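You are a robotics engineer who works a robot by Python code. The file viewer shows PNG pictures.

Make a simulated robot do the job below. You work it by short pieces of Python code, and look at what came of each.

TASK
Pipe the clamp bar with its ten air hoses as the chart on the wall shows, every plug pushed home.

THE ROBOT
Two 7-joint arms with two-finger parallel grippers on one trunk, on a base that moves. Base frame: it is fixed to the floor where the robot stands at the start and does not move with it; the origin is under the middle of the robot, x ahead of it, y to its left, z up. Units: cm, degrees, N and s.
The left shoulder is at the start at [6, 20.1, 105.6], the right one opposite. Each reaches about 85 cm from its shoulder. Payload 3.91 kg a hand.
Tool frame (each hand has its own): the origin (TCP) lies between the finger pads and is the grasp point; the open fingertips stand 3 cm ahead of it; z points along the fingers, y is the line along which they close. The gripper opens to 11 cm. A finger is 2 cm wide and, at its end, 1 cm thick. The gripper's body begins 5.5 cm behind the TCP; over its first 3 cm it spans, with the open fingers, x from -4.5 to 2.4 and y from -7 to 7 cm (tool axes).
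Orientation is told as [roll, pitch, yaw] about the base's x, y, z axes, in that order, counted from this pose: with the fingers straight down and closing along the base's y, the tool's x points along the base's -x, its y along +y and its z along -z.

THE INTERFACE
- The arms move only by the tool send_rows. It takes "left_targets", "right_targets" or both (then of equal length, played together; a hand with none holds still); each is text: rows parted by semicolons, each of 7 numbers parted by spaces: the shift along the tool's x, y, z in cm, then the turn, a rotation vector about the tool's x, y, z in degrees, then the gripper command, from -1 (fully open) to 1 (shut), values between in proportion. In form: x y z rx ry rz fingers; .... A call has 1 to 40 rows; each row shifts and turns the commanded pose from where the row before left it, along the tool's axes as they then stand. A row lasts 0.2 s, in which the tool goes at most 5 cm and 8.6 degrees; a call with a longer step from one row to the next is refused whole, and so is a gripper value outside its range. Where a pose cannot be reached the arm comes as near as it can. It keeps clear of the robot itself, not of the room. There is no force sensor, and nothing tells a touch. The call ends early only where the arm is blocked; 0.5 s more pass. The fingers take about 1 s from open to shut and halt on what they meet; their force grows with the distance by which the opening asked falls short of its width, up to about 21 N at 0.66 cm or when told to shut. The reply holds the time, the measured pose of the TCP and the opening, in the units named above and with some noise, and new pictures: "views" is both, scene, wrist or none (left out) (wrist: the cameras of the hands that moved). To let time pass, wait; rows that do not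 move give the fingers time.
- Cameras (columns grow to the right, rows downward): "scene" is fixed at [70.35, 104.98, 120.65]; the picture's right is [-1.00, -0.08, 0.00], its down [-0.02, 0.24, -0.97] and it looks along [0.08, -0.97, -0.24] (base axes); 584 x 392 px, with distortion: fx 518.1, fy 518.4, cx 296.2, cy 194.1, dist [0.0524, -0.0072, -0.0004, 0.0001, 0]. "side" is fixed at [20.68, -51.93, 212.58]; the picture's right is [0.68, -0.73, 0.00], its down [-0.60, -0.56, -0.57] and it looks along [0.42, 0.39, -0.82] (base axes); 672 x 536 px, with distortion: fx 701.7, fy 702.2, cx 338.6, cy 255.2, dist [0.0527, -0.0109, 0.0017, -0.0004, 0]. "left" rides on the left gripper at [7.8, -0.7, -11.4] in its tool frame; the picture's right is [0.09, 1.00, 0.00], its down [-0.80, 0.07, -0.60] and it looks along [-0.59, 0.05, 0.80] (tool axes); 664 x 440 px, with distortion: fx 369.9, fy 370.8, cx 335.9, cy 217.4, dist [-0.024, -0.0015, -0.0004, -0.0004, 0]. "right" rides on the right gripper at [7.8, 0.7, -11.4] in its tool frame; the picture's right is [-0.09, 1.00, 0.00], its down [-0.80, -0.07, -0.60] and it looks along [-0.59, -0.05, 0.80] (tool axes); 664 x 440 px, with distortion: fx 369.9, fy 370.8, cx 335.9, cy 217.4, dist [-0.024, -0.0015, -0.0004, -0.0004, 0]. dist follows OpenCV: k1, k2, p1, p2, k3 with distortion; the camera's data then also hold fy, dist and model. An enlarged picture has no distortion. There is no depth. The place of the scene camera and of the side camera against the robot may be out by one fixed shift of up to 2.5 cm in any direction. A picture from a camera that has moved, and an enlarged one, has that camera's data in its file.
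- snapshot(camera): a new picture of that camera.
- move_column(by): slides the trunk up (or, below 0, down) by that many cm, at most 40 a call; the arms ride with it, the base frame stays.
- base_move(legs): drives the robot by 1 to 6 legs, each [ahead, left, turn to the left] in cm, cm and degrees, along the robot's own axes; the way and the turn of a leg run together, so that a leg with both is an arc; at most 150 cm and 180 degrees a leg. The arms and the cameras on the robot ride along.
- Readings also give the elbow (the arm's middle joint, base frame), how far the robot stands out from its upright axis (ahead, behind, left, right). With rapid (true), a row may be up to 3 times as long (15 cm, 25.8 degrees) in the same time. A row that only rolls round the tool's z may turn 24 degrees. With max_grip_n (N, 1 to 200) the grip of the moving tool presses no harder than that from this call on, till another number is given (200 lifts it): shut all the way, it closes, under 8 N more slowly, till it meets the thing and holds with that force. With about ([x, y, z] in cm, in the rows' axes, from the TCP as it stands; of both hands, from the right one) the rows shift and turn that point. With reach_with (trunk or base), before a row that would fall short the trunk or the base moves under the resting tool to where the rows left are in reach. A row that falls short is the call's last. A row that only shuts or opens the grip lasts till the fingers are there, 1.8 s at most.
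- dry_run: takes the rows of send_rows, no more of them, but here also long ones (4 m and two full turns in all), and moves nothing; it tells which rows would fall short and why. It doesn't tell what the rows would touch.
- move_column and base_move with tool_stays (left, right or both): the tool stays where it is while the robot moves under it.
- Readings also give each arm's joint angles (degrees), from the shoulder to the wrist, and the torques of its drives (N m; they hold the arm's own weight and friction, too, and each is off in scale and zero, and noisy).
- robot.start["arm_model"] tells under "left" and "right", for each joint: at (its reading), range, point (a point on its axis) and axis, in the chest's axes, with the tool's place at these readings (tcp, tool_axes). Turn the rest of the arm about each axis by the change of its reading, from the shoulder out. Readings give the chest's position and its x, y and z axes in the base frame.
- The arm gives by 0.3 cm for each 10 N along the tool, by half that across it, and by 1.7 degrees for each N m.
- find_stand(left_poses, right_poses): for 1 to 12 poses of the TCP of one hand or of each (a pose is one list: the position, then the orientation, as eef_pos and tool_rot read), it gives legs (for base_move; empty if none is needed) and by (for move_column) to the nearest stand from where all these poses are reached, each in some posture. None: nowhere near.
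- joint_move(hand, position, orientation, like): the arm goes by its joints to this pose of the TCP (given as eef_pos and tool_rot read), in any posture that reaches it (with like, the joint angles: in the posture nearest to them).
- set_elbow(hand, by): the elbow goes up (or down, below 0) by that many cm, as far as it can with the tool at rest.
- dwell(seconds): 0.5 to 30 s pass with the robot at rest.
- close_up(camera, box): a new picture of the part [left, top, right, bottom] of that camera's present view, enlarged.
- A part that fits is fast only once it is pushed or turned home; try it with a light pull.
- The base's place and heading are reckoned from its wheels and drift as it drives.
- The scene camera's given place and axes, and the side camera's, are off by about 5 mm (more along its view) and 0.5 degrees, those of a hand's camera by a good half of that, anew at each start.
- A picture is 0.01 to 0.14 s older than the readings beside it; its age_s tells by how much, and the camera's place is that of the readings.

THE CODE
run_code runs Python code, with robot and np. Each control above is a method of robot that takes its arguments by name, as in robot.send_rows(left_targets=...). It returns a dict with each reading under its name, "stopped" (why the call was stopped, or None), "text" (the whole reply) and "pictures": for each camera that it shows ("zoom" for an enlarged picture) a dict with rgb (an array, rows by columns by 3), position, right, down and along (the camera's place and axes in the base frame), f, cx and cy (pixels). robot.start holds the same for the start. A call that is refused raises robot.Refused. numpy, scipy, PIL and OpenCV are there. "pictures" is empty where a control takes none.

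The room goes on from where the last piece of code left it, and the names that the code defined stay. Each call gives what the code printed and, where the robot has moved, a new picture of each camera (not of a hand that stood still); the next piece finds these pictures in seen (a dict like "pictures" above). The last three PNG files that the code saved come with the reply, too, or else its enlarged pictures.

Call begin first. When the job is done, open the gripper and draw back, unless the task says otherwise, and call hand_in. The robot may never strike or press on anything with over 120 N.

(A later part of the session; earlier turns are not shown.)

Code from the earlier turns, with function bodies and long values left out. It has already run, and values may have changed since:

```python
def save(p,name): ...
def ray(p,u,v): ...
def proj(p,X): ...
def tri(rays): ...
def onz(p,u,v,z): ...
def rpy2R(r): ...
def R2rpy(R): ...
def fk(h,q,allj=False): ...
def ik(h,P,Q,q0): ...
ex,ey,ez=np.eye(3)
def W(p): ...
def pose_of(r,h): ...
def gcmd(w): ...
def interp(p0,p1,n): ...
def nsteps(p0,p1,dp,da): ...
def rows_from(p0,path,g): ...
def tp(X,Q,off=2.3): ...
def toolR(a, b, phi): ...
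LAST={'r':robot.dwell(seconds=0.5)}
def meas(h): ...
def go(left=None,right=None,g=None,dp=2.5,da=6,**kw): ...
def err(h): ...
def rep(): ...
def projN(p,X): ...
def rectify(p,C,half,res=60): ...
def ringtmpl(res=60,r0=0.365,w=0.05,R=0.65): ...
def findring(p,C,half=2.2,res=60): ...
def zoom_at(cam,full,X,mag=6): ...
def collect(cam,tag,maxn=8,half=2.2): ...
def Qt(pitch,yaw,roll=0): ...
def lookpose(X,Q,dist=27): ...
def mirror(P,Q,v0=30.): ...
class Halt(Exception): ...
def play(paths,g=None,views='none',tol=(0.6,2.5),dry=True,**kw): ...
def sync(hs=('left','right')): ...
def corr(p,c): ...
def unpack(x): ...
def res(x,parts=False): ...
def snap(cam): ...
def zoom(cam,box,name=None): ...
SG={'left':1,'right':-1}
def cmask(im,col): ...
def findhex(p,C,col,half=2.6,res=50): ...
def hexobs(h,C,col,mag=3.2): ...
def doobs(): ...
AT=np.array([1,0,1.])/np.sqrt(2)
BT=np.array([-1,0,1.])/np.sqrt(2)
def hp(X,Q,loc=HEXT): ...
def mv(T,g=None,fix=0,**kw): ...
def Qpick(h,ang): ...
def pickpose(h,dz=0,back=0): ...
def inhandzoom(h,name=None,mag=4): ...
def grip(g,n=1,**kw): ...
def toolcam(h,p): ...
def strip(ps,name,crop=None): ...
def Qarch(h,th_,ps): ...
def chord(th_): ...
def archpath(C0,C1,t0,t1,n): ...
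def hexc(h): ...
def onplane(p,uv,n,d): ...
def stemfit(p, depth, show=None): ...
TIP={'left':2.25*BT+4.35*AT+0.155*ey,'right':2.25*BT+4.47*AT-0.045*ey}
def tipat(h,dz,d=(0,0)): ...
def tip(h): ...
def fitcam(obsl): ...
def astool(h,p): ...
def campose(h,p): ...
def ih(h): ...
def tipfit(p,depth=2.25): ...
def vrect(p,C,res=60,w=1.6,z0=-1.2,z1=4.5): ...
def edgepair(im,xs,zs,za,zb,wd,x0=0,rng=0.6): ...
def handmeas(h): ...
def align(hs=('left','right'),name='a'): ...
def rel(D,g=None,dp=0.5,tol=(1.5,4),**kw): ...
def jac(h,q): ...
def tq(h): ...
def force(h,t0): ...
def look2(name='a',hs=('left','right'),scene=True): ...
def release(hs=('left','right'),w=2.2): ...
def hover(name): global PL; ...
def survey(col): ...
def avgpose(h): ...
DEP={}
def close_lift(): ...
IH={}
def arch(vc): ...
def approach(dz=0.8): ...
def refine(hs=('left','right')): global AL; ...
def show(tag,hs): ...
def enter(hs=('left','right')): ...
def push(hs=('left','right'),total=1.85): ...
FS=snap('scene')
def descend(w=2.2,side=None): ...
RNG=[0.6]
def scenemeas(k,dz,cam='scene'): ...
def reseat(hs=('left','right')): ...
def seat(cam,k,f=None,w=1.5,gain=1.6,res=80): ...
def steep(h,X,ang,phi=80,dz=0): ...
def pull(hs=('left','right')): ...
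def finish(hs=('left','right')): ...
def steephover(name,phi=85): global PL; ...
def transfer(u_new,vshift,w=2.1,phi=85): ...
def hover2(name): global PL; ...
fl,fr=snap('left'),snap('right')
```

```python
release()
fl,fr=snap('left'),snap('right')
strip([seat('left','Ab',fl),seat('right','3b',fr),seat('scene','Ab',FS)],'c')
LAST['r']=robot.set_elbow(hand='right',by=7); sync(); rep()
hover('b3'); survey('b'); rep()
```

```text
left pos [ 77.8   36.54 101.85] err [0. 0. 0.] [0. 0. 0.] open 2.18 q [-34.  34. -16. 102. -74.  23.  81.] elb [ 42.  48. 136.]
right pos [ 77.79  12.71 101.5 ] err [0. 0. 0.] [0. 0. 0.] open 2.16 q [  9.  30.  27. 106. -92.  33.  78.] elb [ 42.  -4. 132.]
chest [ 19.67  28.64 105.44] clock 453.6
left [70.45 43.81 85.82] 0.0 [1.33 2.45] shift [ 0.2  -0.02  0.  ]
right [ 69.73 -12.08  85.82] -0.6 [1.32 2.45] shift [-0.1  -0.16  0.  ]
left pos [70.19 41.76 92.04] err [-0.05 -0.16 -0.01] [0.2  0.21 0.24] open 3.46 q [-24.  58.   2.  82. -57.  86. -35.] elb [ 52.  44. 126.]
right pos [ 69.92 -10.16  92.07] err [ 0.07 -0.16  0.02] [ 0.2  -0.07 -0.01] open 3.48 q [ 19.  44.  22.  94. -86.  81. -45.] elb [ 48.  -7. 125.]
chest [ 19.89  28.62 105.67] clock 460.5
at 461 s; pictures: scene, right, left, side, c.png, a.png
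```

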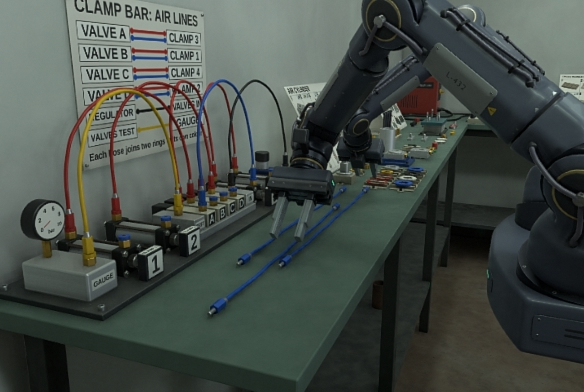

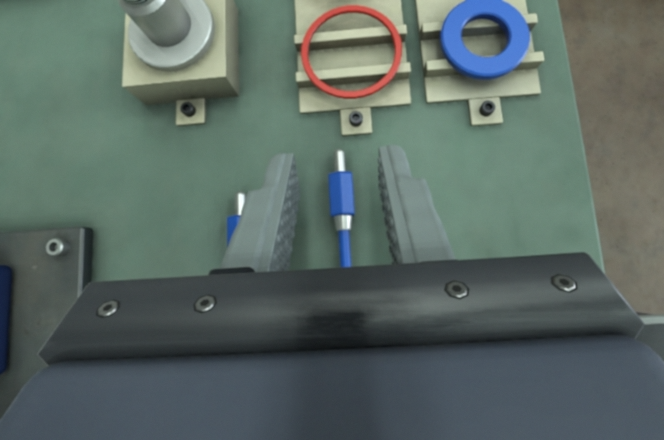

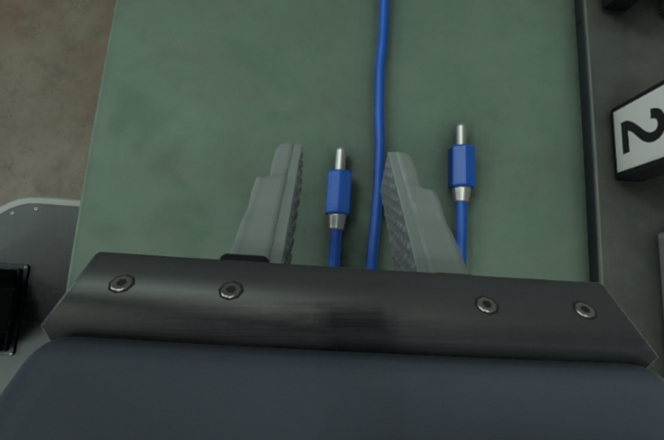

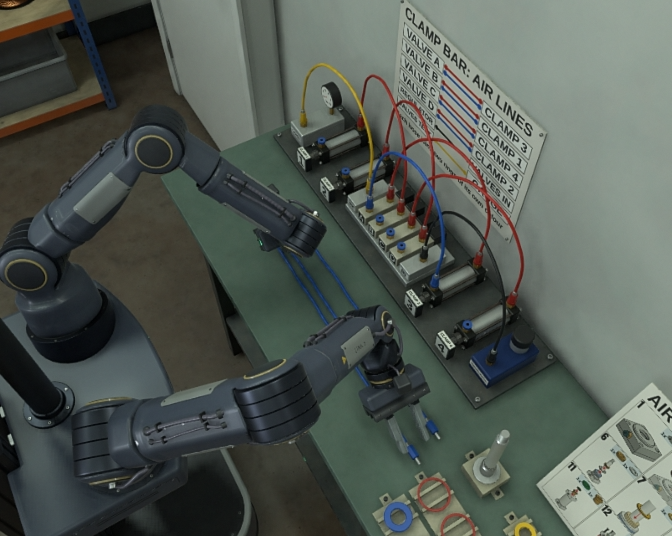

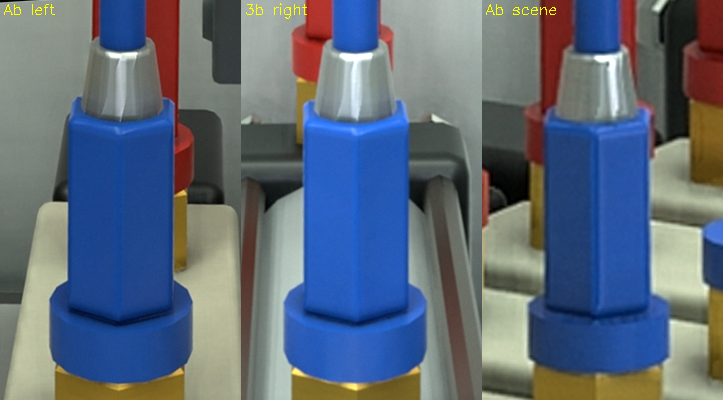

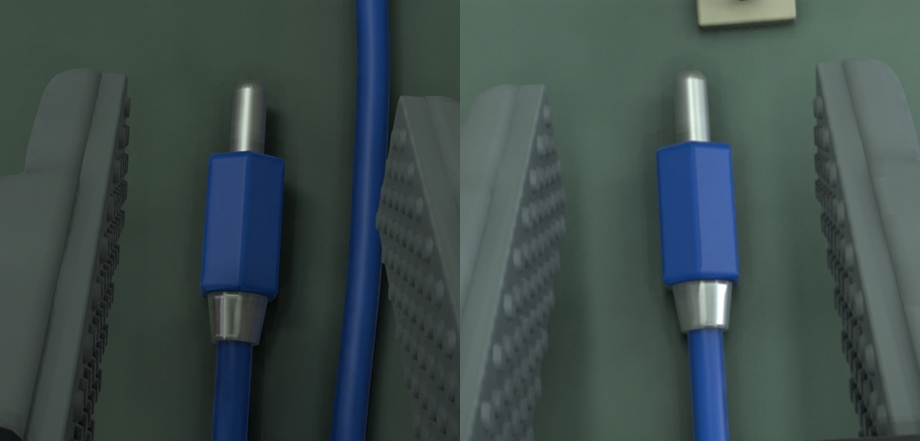

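```python
descend({'left':1.98,'right':2.3},{'left':-0.1,'right':0}); close_lift()
TG={'left':'2b','right':'Db'}; RNG[0]=0.55
arch(33); approach(1.0); rep(); AL=align(name='c')
```

```text
left by pose [ 0.03 -0.03 -1.34] by picture [-0.18 -0.08 -1.34] w 0.55
right by pose [ 0.11  0.02 -1.51] by picture [ 0.25  0.03 -1.51] w 0.53
left off [-0.31  0.07 -0.  ] depth 2.23
right off [ 0.23  0.18 -0.22] depth 2.12
left open 1.36 tip a 4.40 y -0.03 w 0.55
right open 1.38 tip a 4.54 y 0.06 w 0.53
left lifted: tip a 4.41 y -0.03 w 0.58
right lifted: tip a 5.09 y 0.42 w 0.18
left pos [89.4  47.82 97.63] err [ 0.05  0.09 -0.04] [0.35 0.1  0.15] open 1.35 q [ -6.  44.  -5.  81. -59.  17.  48.] elb [ 49.  54. 129.]
right pos [88.59 23.49 98.45] err [-0.17 -0.    0.1 ] [-0.14  0.1  -0.24] open 1.38 q [ -0.  56.  33.  76. -94.  47.  72.] elb [ 54.   2. 123.]
chest [ 20.03  28.9  105.38] clock 479.8
left 2b ring 0.64 | by cam pose [0.06 0.23 0.9 ] | by ring [0.33 0.24] | by TCP [0.04 0.12 0.96] | scene e -0.34 (10.4, 34.5, -0.04) -> du,dv [0.26 0.24] dz 0.93
right Db ring 0.69 | by cam pose [-0.12  0.09  1.14] | by ring [-0.2   0.05] | by TCP [-0.18 -0.02  1.1 ] | scene e 0.28 (19.9, 18.7, -0.05) -> du,dv [-0.35  0.06] dz 1.22
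at 480 s; pictures: scene, right, left, side, a.png, b.png, c.png
```

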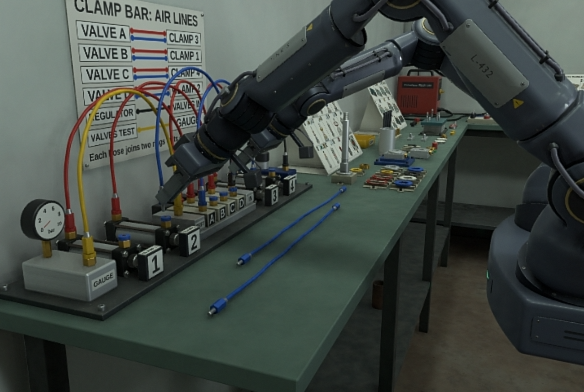

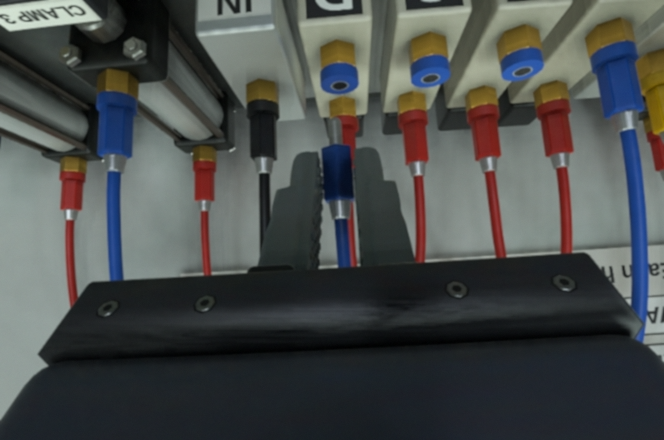

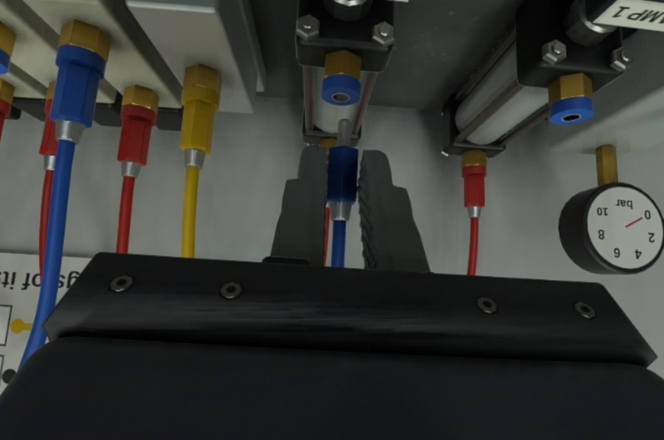

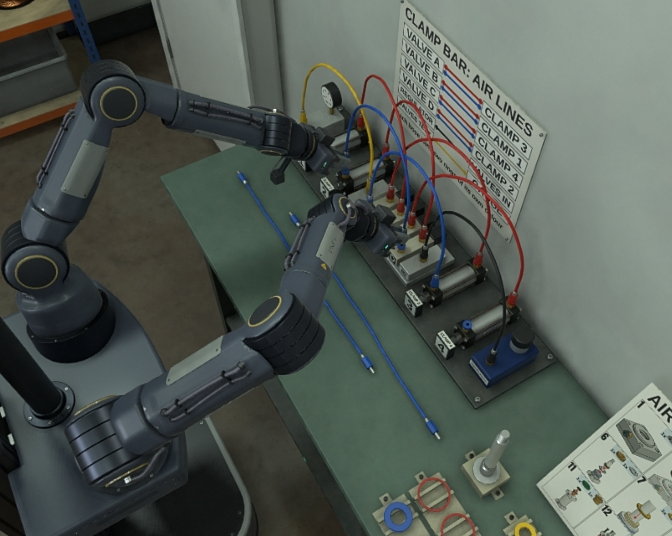

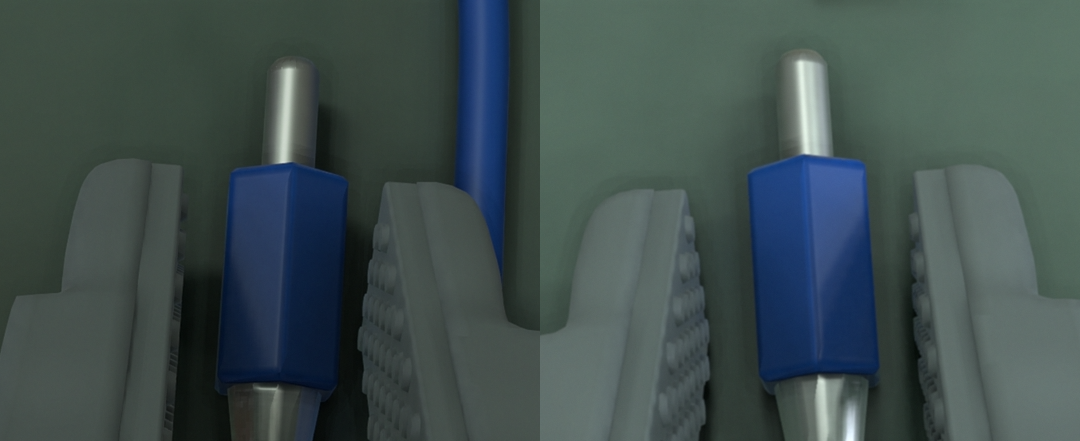

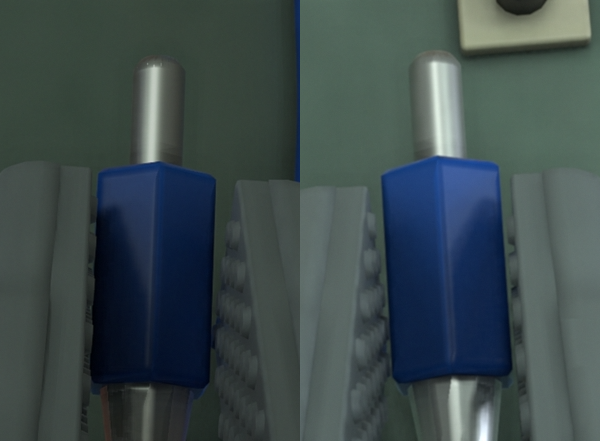

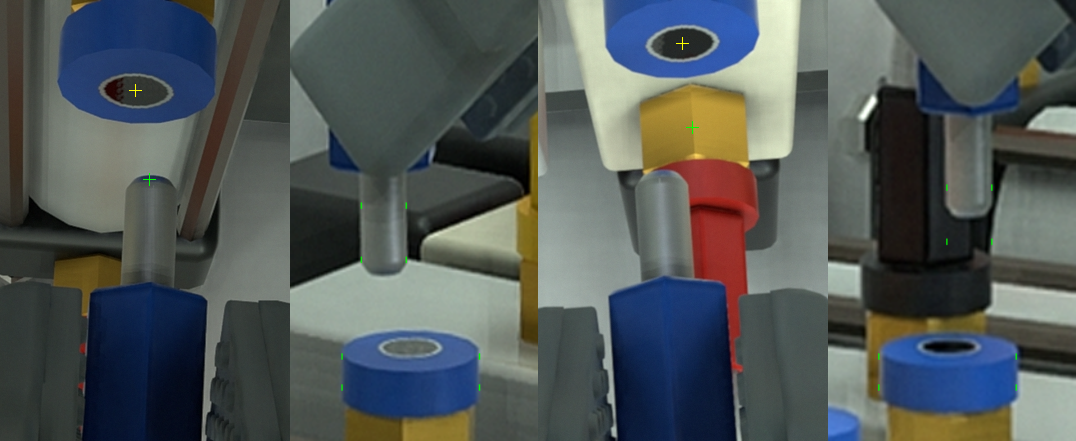

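```python
TIP['right']=DEP['right']*BT+4.54*AT+0.04*ey
AL=align(name='c')
def close_lift():
    sync(); grip({'left':1,'right':1}); LAST['r']=robot.dwell(seconds=0.5)
    ims=[];F0={}
    for h in SG:
        F0[h]=a_,y_,w_,im=tipfit(ih(h),DEP[h]); print(h,'open',LAST['r'][h+'_opening'],'tip a %.2f y %.2f w %.2f'%(a_,y_,w_))
        if not 1.2<LAST['r'][h+'_opening']<1.5: raise Halt('grip width')
    rel({h:[0,-0.5*SG[h],3] for h in SG},dp=1)
    for h in SG:
        IH[h]=p=ih(h); a_,y_,w_,im=tipfit(p,DEP[h]); print(h,'lifted: tip a %.2f y %.2f w %.2f'%(a_,y_,w_))
        if not 0.48<w_<0.66 or abs(a_-F0[h][0])>0.15: a_,y_=F0[h][:2]; print('  using the fit on the bench')
        TIP[h]=DEP[h]*BT+a_*AT+y_*ey; ims.append(p)
    strip(ims,'b',(180,480))
```

```text
left 2b ring 0.64 | by cam pose [0.06 0.23 0.9 ] | by ring [0.33 0.24] | by TCP [0.04 0.12 0.96] | scene e -0.34 (10.4, 34.1, -0.05) -> du,dv [0.25 0.24] dz 0.94
right Db ring 0.69 | by cam pose [-0.12 -0.29  1.69] | by ring [-0.2  -0.32] | by TCP [-0.18 -0.4   1.65] | scene e 0.28 (20.3, 30.2, -0.05) -> du,dv [-0.14 -0.32] dz 1.66
at 480 s; pictures: c.png
```

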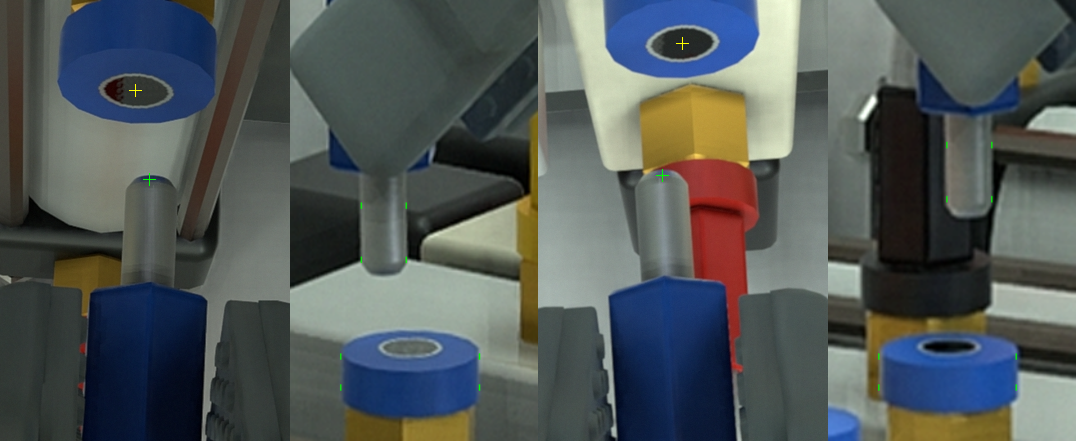

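```python
RNG[0]=0.25; refine(); finish()
```

```text
left 2b ring 0.7 | by cam pose [-0.1  -0.27  0.43] | by ring [-0.01 -0.19] | by TCP [-0.1  -0.3   0.44] | scene e 0.07 (10.7, 27.0, -0.04) -> du,dv [ 0.05 -0.19] dz 0.40
right Db ring 0.44 | by cam pose [-0.06  0.19  0.4 ] | by ring [-0.15  0.02] | by TCP [-0.1   0.07  0.35] | scene e 0.06 (20.4, 30.3, -0.05) -> du,dv [-0.08  0.02] dz 0.37
left 2b ring 0.61 | by cam pose [-0.14 -0.04  0.38] | by ring [-0.13  0.02] | by TCP [-0.14 -0.07  0.46] | scene e 0.01 (10.7, 26.3, -0.05) -> du,dv [-0.03  0.02] dz 0.33
right Db ring 0.46 | by cam pose [-0.06  0.19  0.43] | by ring [-0.15  0.03] | by TCP [-0.09  0.07  0.38] | scene e 0.05 (20.5, 29.0, -0.05) -> du,dv [-0.06  0.02] dz 0.39
enter left [-0.2  -0.1  -0.19] F [ 0.5 -0.3  0.2] right [ 0.04 -0.04 -0.2 ] F [-0.7 -0.7  1.9]
enter left [-0.13  0.01 -0.25] F [2.8 0.3 2.4] right [ 0.03 -0.   -0.61] F [-1.2 -0.7  3.2]
push left [-0.19 -0.12 -0.76] F [ 2.7 -0.6  3.1] right [-0.08 -0.03 -0.98] F [-1.9 -0.5  4. ]
push left [-0.2  -0.03 -0.89] F [ 1.6 -0.2  6.9] right [-0.05 -0.06 -0.88] F [-0.5 -0.5  8.2]
push left [-0.13 -0.15 -0.98] F [-1.  -0.5 11.9] right [-0.03 -0.1  -1.1 ] F [-1.9 -1.5 12.8]
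push left [-0.23 -0.1  -1.28] F [-1.9 -0.8 10.4] right [-0.16 -0.04 -1.53] F [-0.8 -1.   8.7]
push left [-0.22 -0.15 -1.45] F [-2.3 -0.1 13.3] right [-0.16 -0.05 -1.54] F [-0.5 -1.2 13.7]
push left [-0.21 -0.14 -1.45] F [-2.2 -0.2 14.5] right [-0.16 -0.05 -1.54] F [-3.8 -0.9 17. ]
ease left [-0.23 -0.15 -1.46] F [ 2.9 -1.4  0.2] right [-0.17 -0.05 -1.54] F [-0.5 -0.4  3.2]
pull left [-0.26 -0.15 -1.45] F [ 4.1 -4.1 -3.6] right [-0.17 -0.05 -1.52] F [-2.1  0.7 -5.4]
reseat left [-0.23 -0.14 -1.45] F [-1.4 -0.7 11.6] right [-0.14 -0.04 -1.53] F [-1.1 -0.2 13. ]
neutral left [-0.23 -0.14 -1.45] F [ 3.2 -3.2  0.7] right [-0.15 -0.04 -1.54] F [-4.  -0.6  4.6]
at 497 s; pictures: scene, right, left, side, b.png, c.png, a.png
```

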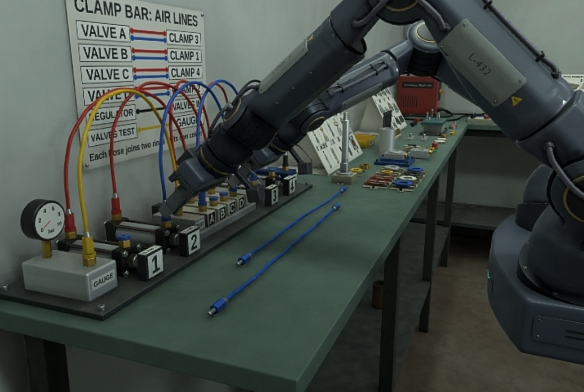

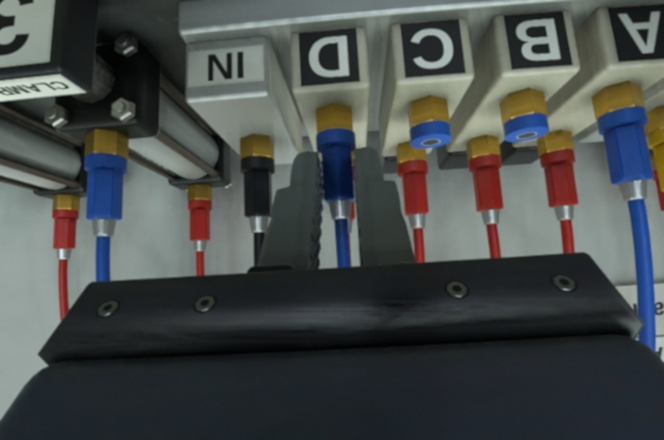

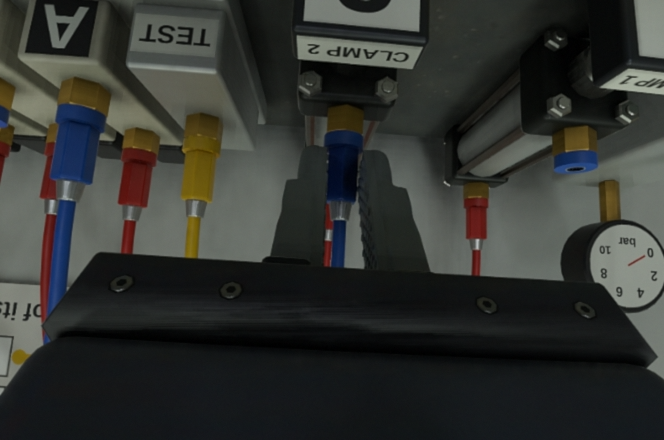

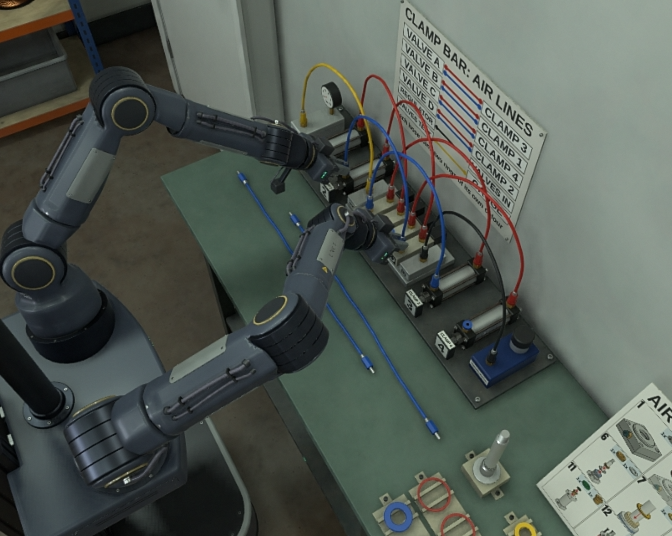

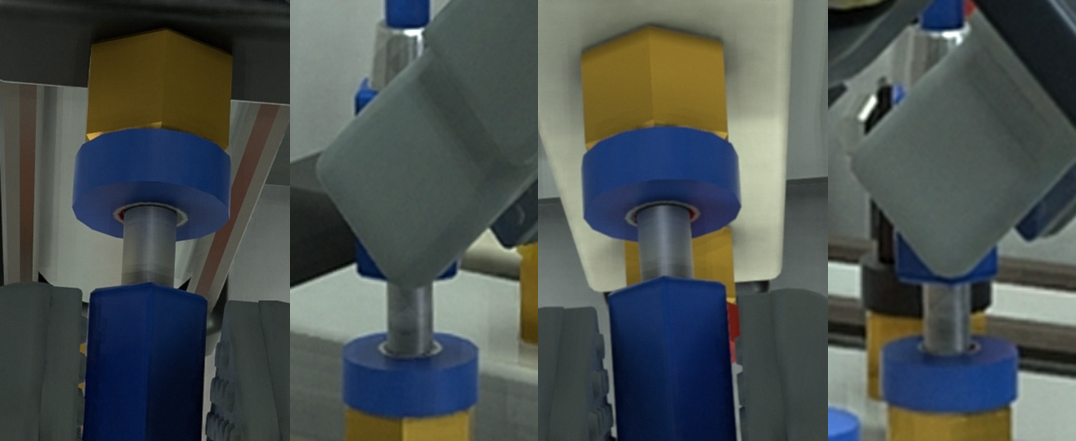

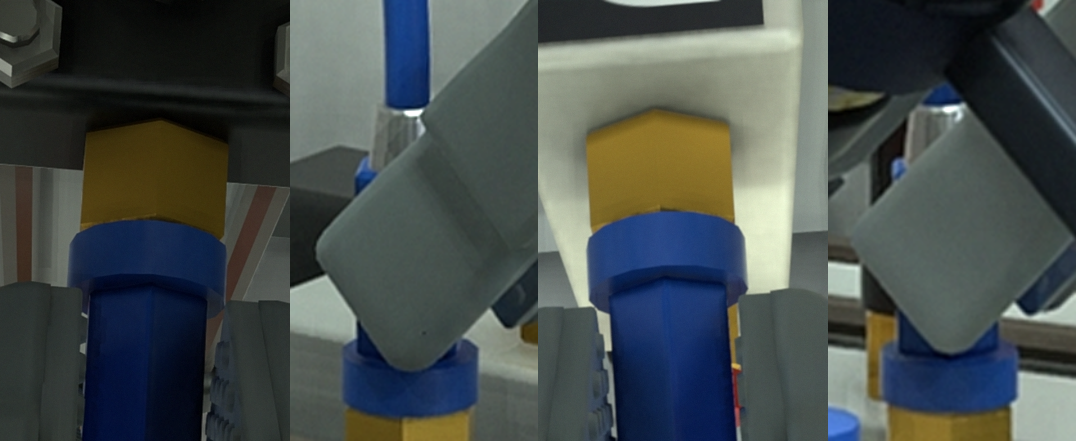

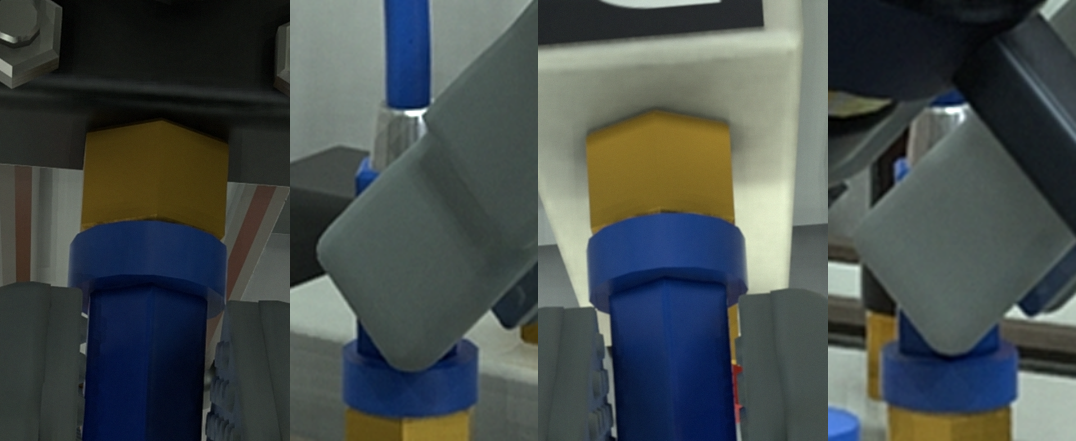

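```python
release()
fl,fr=snap('left'),snap('right')
strip([seat('left','2b',fl),seat('right','Db',fr),seat('scene','2b',FS)],'c')
rel({h:[-4,0,0] for h in SG},dp=2.5)
hover('b1'); survey('b'); rep()
```

```text
left [77.29 45.78 85.82] 0.3 [1.34 2.44] shift [ 0.17 -0.25  0.  ]
right [ 75.55 -10.1   85.82] -0.6 [1.33 2.45] shift [-0.08 -0.34  0.  ]
left pos [77.07 44.11 91.87] err [ 0.   -0.01 -0.18] [ 0.29 -0.22 -0.19] open 3.47 q [-22.  64.  -4.  67. -57.  85. -47.] elb [ 54.  43. 123.]
right pos [75.54 -7.94 92.14] err [-0.15 -0.08  0.09] [-0.19  0.29 -0.36] open 3.49 q [ 15.  53.  24.  78. -85.  87. -50.] elb [ 52.  -5. 122.]
chest [ 19.86  28.62 105.6 ] clock 508.6
at 509 s; pictures: scene, right, left, side, c.png, a.png
```

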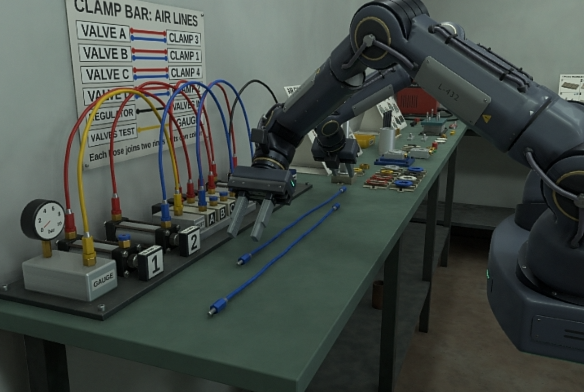

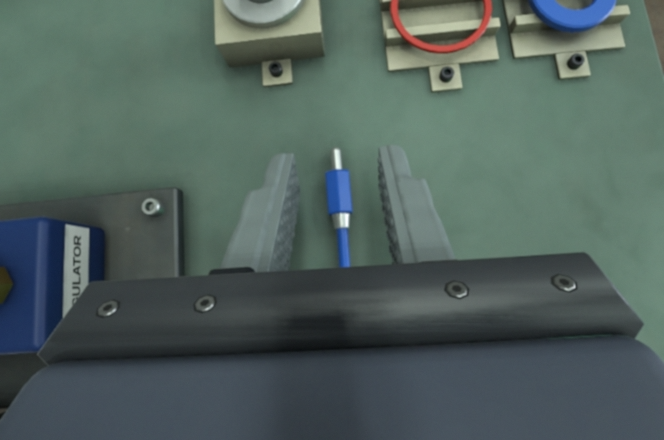

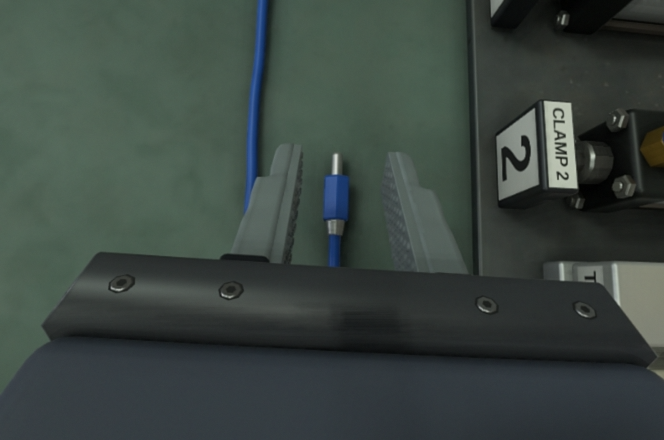

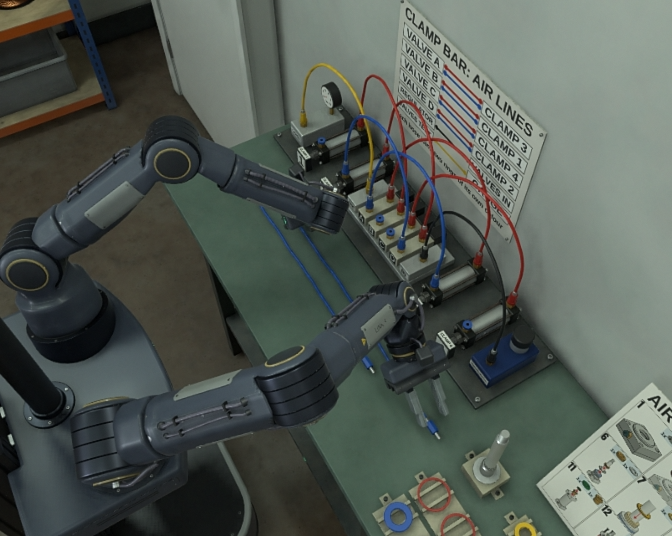

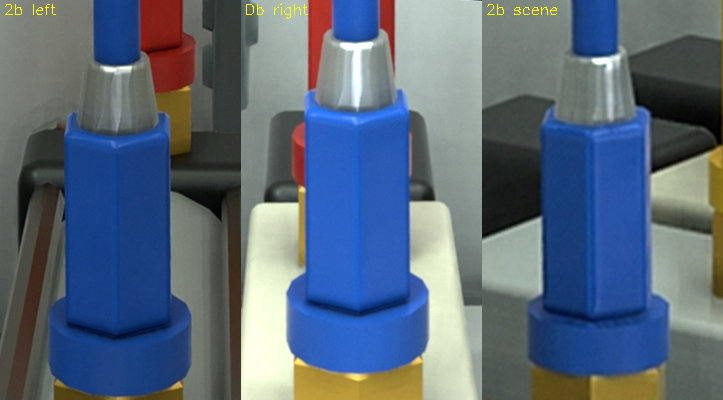

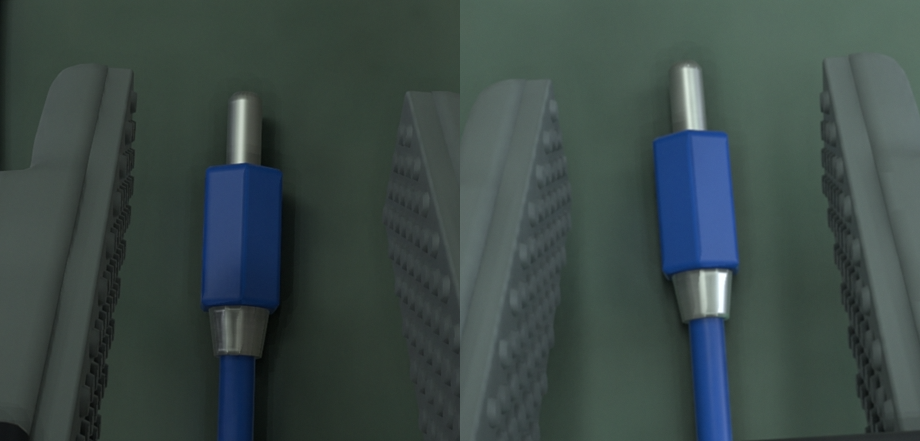

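```python
descend(2.3); close_lift()
TG={'left':'Cb','right':'4b'}; RNG[0]=0.55
arch(23); approach(1.0); rep(); AL=align(name='c')
```

```text
left by pose [-0.14 -0.09 -1.52] by picture [-0.26 -0.16 -1.52] w 0.57
right by pose [-0.15 -0.11 -1.34] by picture [-0.09 -0.01 -1.34] w 0.54
left off [-0.11 -0.08  0.05] depth 2.26
right off [-0.01  0.13  0.08] depth 2.27
left open 1.35 tip a 4.47 y 0.05 w 0.57
right open 1.39 tip a 4.50 y 0.15 w 0.53
left lifted: tip a 4.47 y 0.05 w 0.60
right lifted: tip a 4.51 y 0.14 w 0.55
left pos [88.53 27.95 97.89] err [-0.12 -0.1   0.16] [-0.  -0.2 -0.2] open 1.35 q [-28.  56.  -7.  72. -64.  30.  69.] elb [ 51.  43. 128.]
right pos [89.03  1.59 98.11] err [-0.08  0.03  0.34] [-0.14 -0.    0.36] open 1.34 q [ 25.  46.  34.  80. -80.  30.  45.] elb [ 47.  -9. 124.]
chest [ 19.83  28.66 105.64] clock 528.3
left Cb ring 0.63 | by cam pose [ 0.04 -0.08  1.11] | by ring [ 0.11 -0.03] | by TCP [-0.1  -0.11  1.17] | scene e 0.02 (34.0, 23.4, -0.04) -> du,dv [-0.   -0.04] dz 1.16
right 4b ring 0.68 | by cam pose [-0.08  0.1   1.28] | by ring [-0.04  0.05] | by TCP [-0.08  0.03  1.34] | scene e -0.02 (10.4, 37.1, -0.05) -> du,dv [0.   0.05] dz 1.26
at 528 s; pictures: scene, right, left, side, a.png, b.png, c.png
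```

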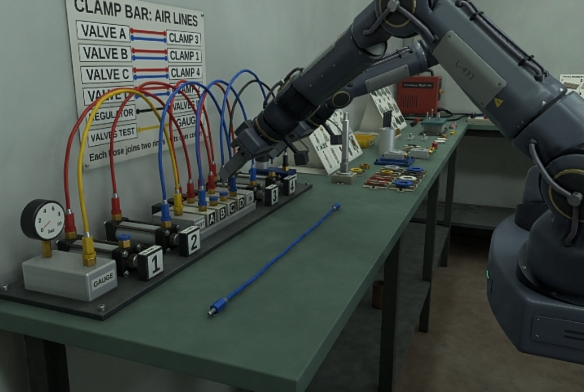

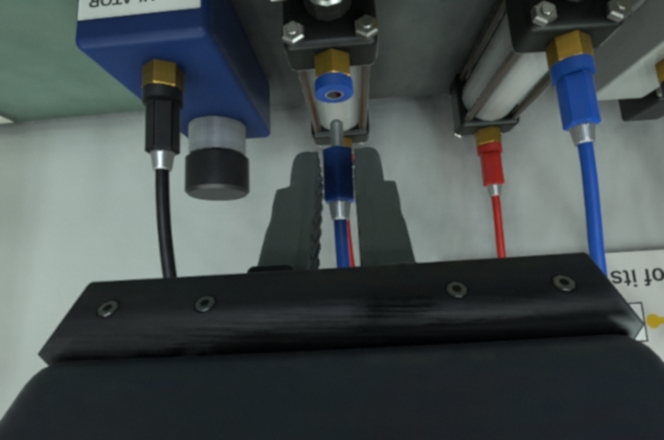

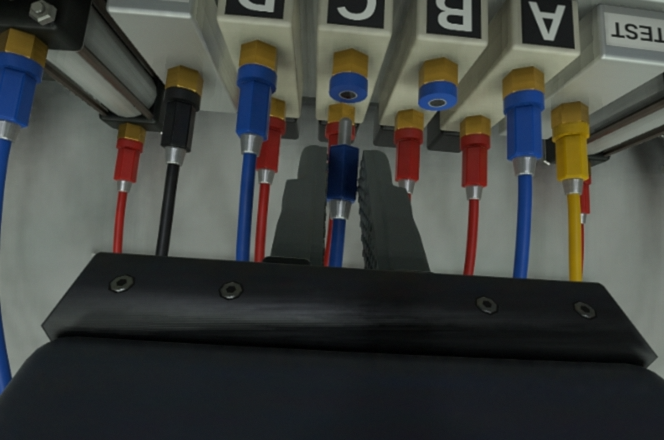

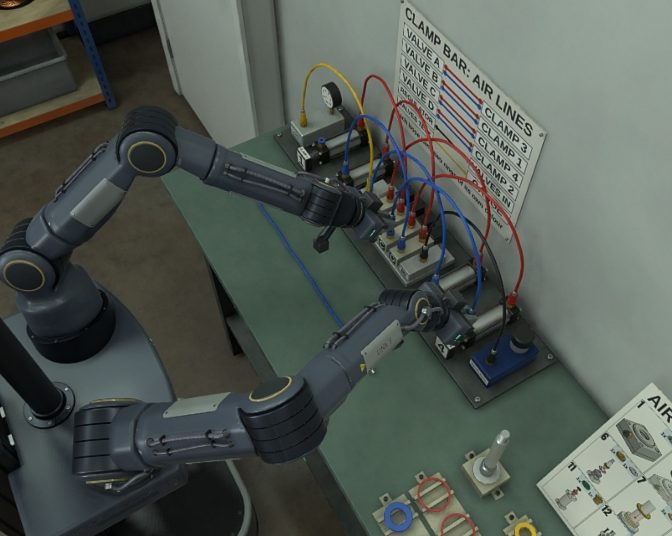

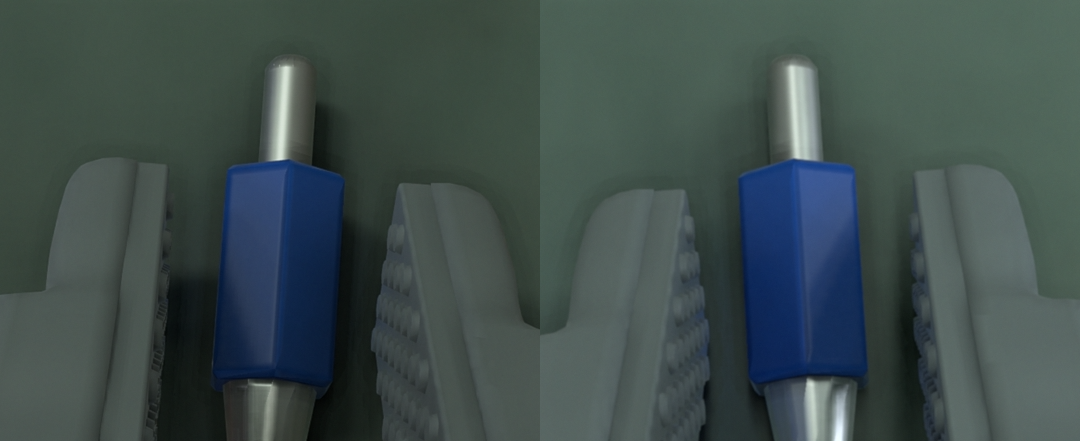

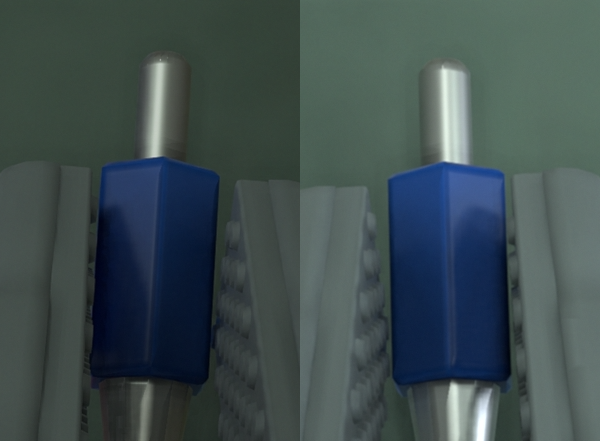

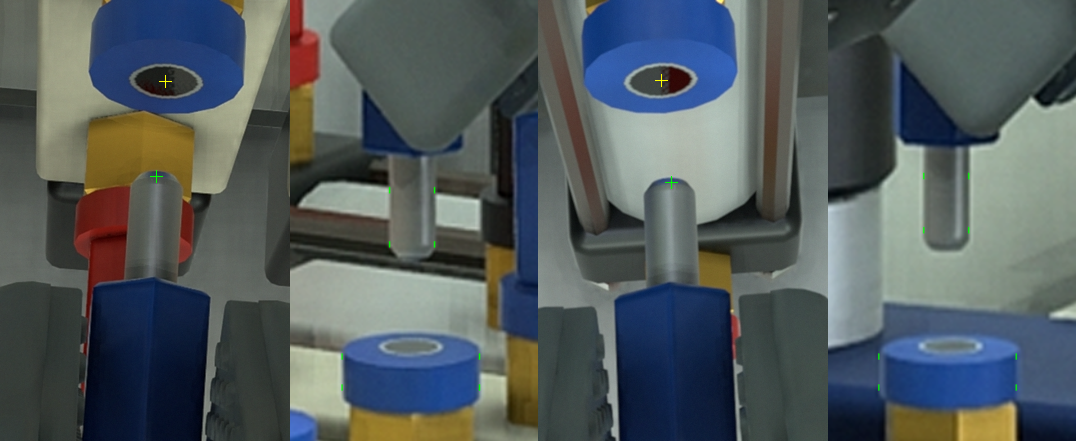

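```python
RNG[0]=0.25; refine(); finish()
```

```text
left Cb ring 0.45 | by cam pose [-0.19  0.15  0.36] | by ring [-0.19  0.07] | by TCP [-0.21  0.    0.41] | scene e 0.07 (35.9, 28.1, -0.04) -> du,dv [-0.12  0.08] dz 0.33
right 4b ring 0.56 | by cam pose [-0.06 -0.04  0.34] | by ring [-0.08 -0.06] | by TCP [-0.06 -0.03  0.33] | scene e 0.01 (10.4, 24.1, -0.05) -> du,dv [ 0.02 -0.07] dz 0.29
left Cb ring 0.48 | by cam pose [ 0.16 -0.08  0.24] | by ring [ 0.23 -0.03] | by TCP [-0.14 -0.02  0.44] | scene e 0.01 (35.3, 30.2, -0.03) -> du,dv [ 0.01 -0.04] dz 0.34
right 4b ring 0.61 | by cam pose [-0.14  0.07  0.41] | by ring [-0.03 -0.01] | by TCP [-0.1   0.06  0.47] | scene e 0.03 (10.3, 25.2, -0.05) -> du,dv [-0.03 -0.01] dz 0.40
enter left [-0.13 -0.05 -0.2 ] F [-0.1  0.1 -0.2] right [-0.04  0.05 -0.26] F [-0.7  0.6  1.3]
enter left [-0.08 -0.1  -0.42] F [1.3 0.6 2.8] right [-0.19 -0.02 -0.48] F [-1.4 -0.   2.8]
push left [-0.1  -0.11 -0.8 ] F [-1.5  0.7  3.4] right [-0.04 -0.06 -0.89] F [-2.9 -0.1  5.2]
push left [-0.15 -0.06 -0.84] F [-0.9  2.   7.7] right [-0.22 -0.02 -0.93] F [-2.9 -1.5  8.6]
push left [-0.11 -0.15 -1.1 ] F [-3.7  1.6 11.9] right [-0.09  0.04 -1.  ] F [-4.1 -0.9 13. ]
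push left [-0.16 -0.08 -1.5 ] F [-1.5  1.   8.7] right [-0.11  0.07 -1.4 ] F [-1.9 -0.5  8.9]
push left [-0.16 -0.07 -1.52] F [-1.4  2.5 13.3] right [-0.16 -0.05 -1.43] F [-2.8 -0.9 11.3]
push left [-0.15 -0.08 -1.51] F [-4.2  2.6 16.9] right [-0.15 -0.05 -1.43] F [-1.8 -0.5 14. ]
ease left [-0.16 -0.08 -1.51] F [-0.6  0.2  2.5] right [-0.17 -0.04 -1.43] F [-0.5  0.1  2.7]
pull left [-0.16 -0.07 -1.49] F [ 1.3 -0.1 -6.3] right [-0.18 -0.03 -1.42] F [ 1.9  0.5 -5.4]
reseat left [-0.14 -0.06 -1.51] F [-1.8  2.4 10.9] right [-0.16 -0.04 -1.43] F [-2.7 -0.8 12.3]
neutral left [-0.17 -0.07 -1.51] F [-1.5  0.6  2. ] right [-0.17 -0.04 -1.43] F [0.7 0.4 2.8]
at 545 s; pictures: scene, right, left, side, b.png, c.png, a.png
```

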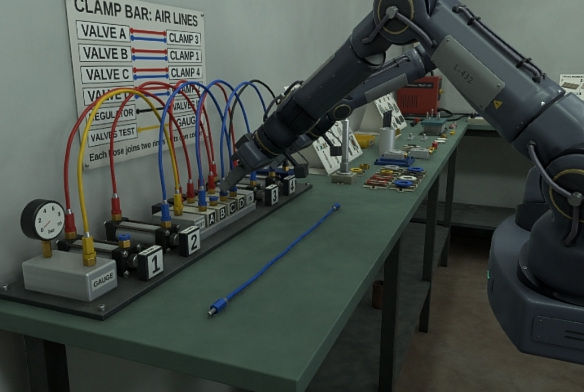

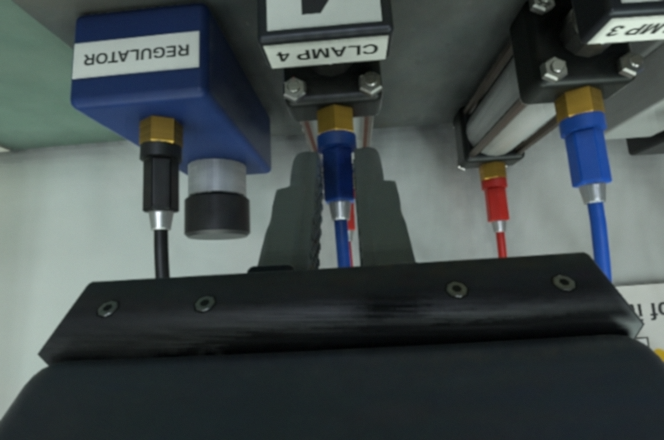

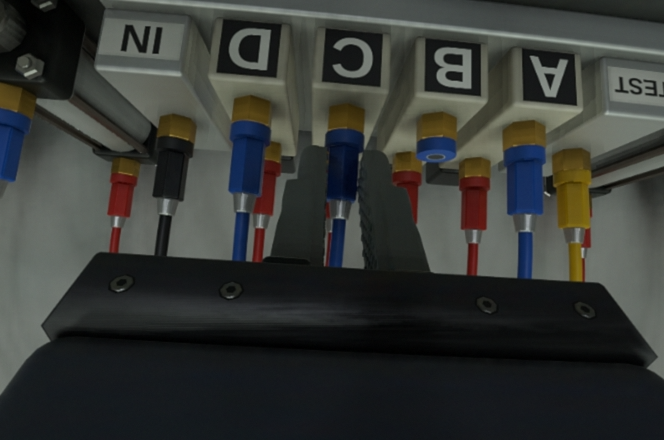

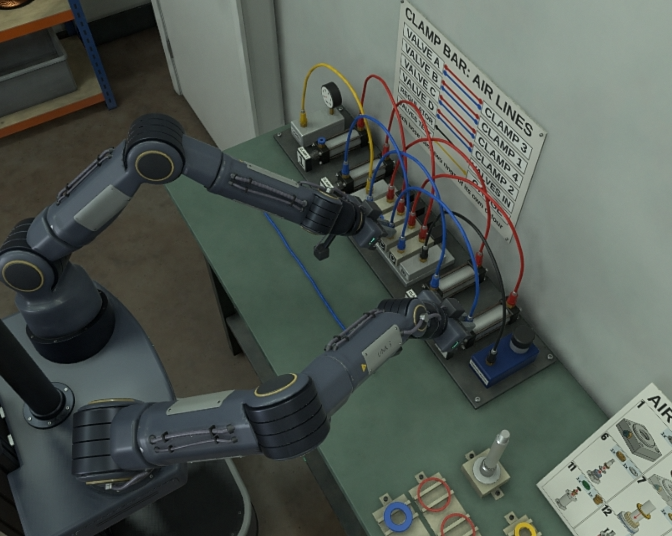

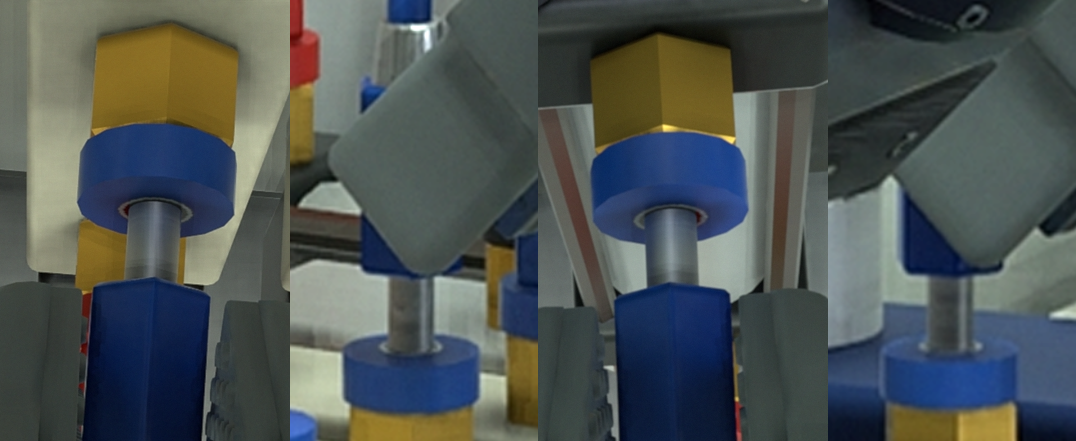

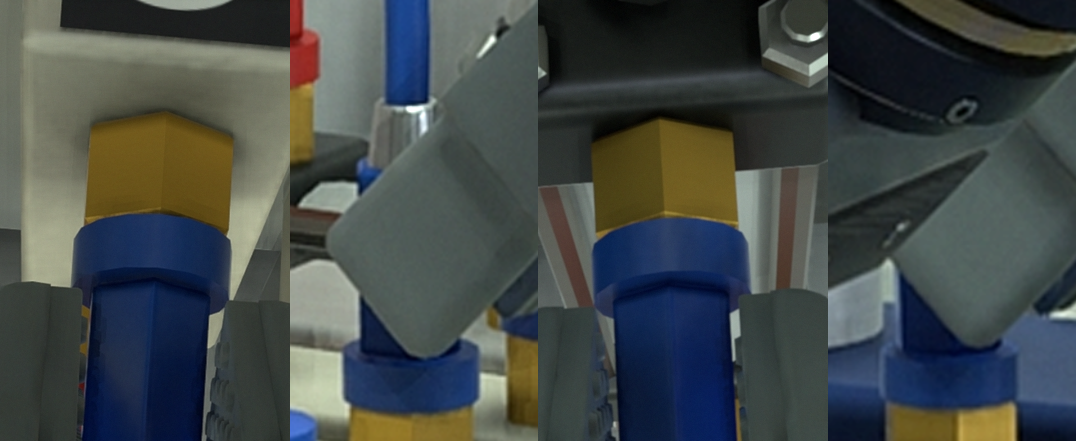

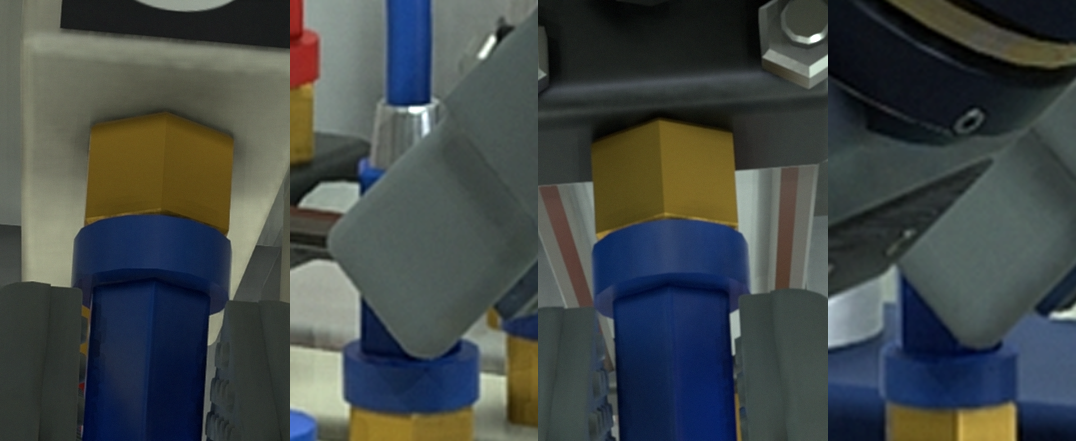

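```python
release()
fl,fr=snap('left'),snap('right')
strip([seat('left','Cb',fl),seat('right','4b',fr)],'c')
rel({h:[-4,0,0] for h in SG},dp=2.5)
hover('b2'); survey('b'); rep()
```

```text
left [72.62 63.07 85.82] -0.3 [1.33 2.45] shift [ 0.14 -0.2   0.  ]
right [72.28  7.15 85.82] -0.5 [1.33 2.45] shift [ 0.04 -0.11  0.  ]
left pos [72.3  61.23 92.07] err [-0.17 -0.14  0.02] [-0.2   0.21  0.05] open 3.48 q [ -8.  47.  -8.  89. -66.  70. -48.] elb [ 51.  54. 128.]
right pos [72.49  9.05 91.88] err [ 0.24 -0.13 -0.17] [-0.   -0.07 -0.2 ] open 3.49 q [ -4.  58.  21.  82. -74.  94. -35.] elb [ 54.   4. 123.]
chest [ 19.91  28.78 105.48] clock 556.9
at 557 s; pictures: scene, right, left, side, c.png, a.png
```

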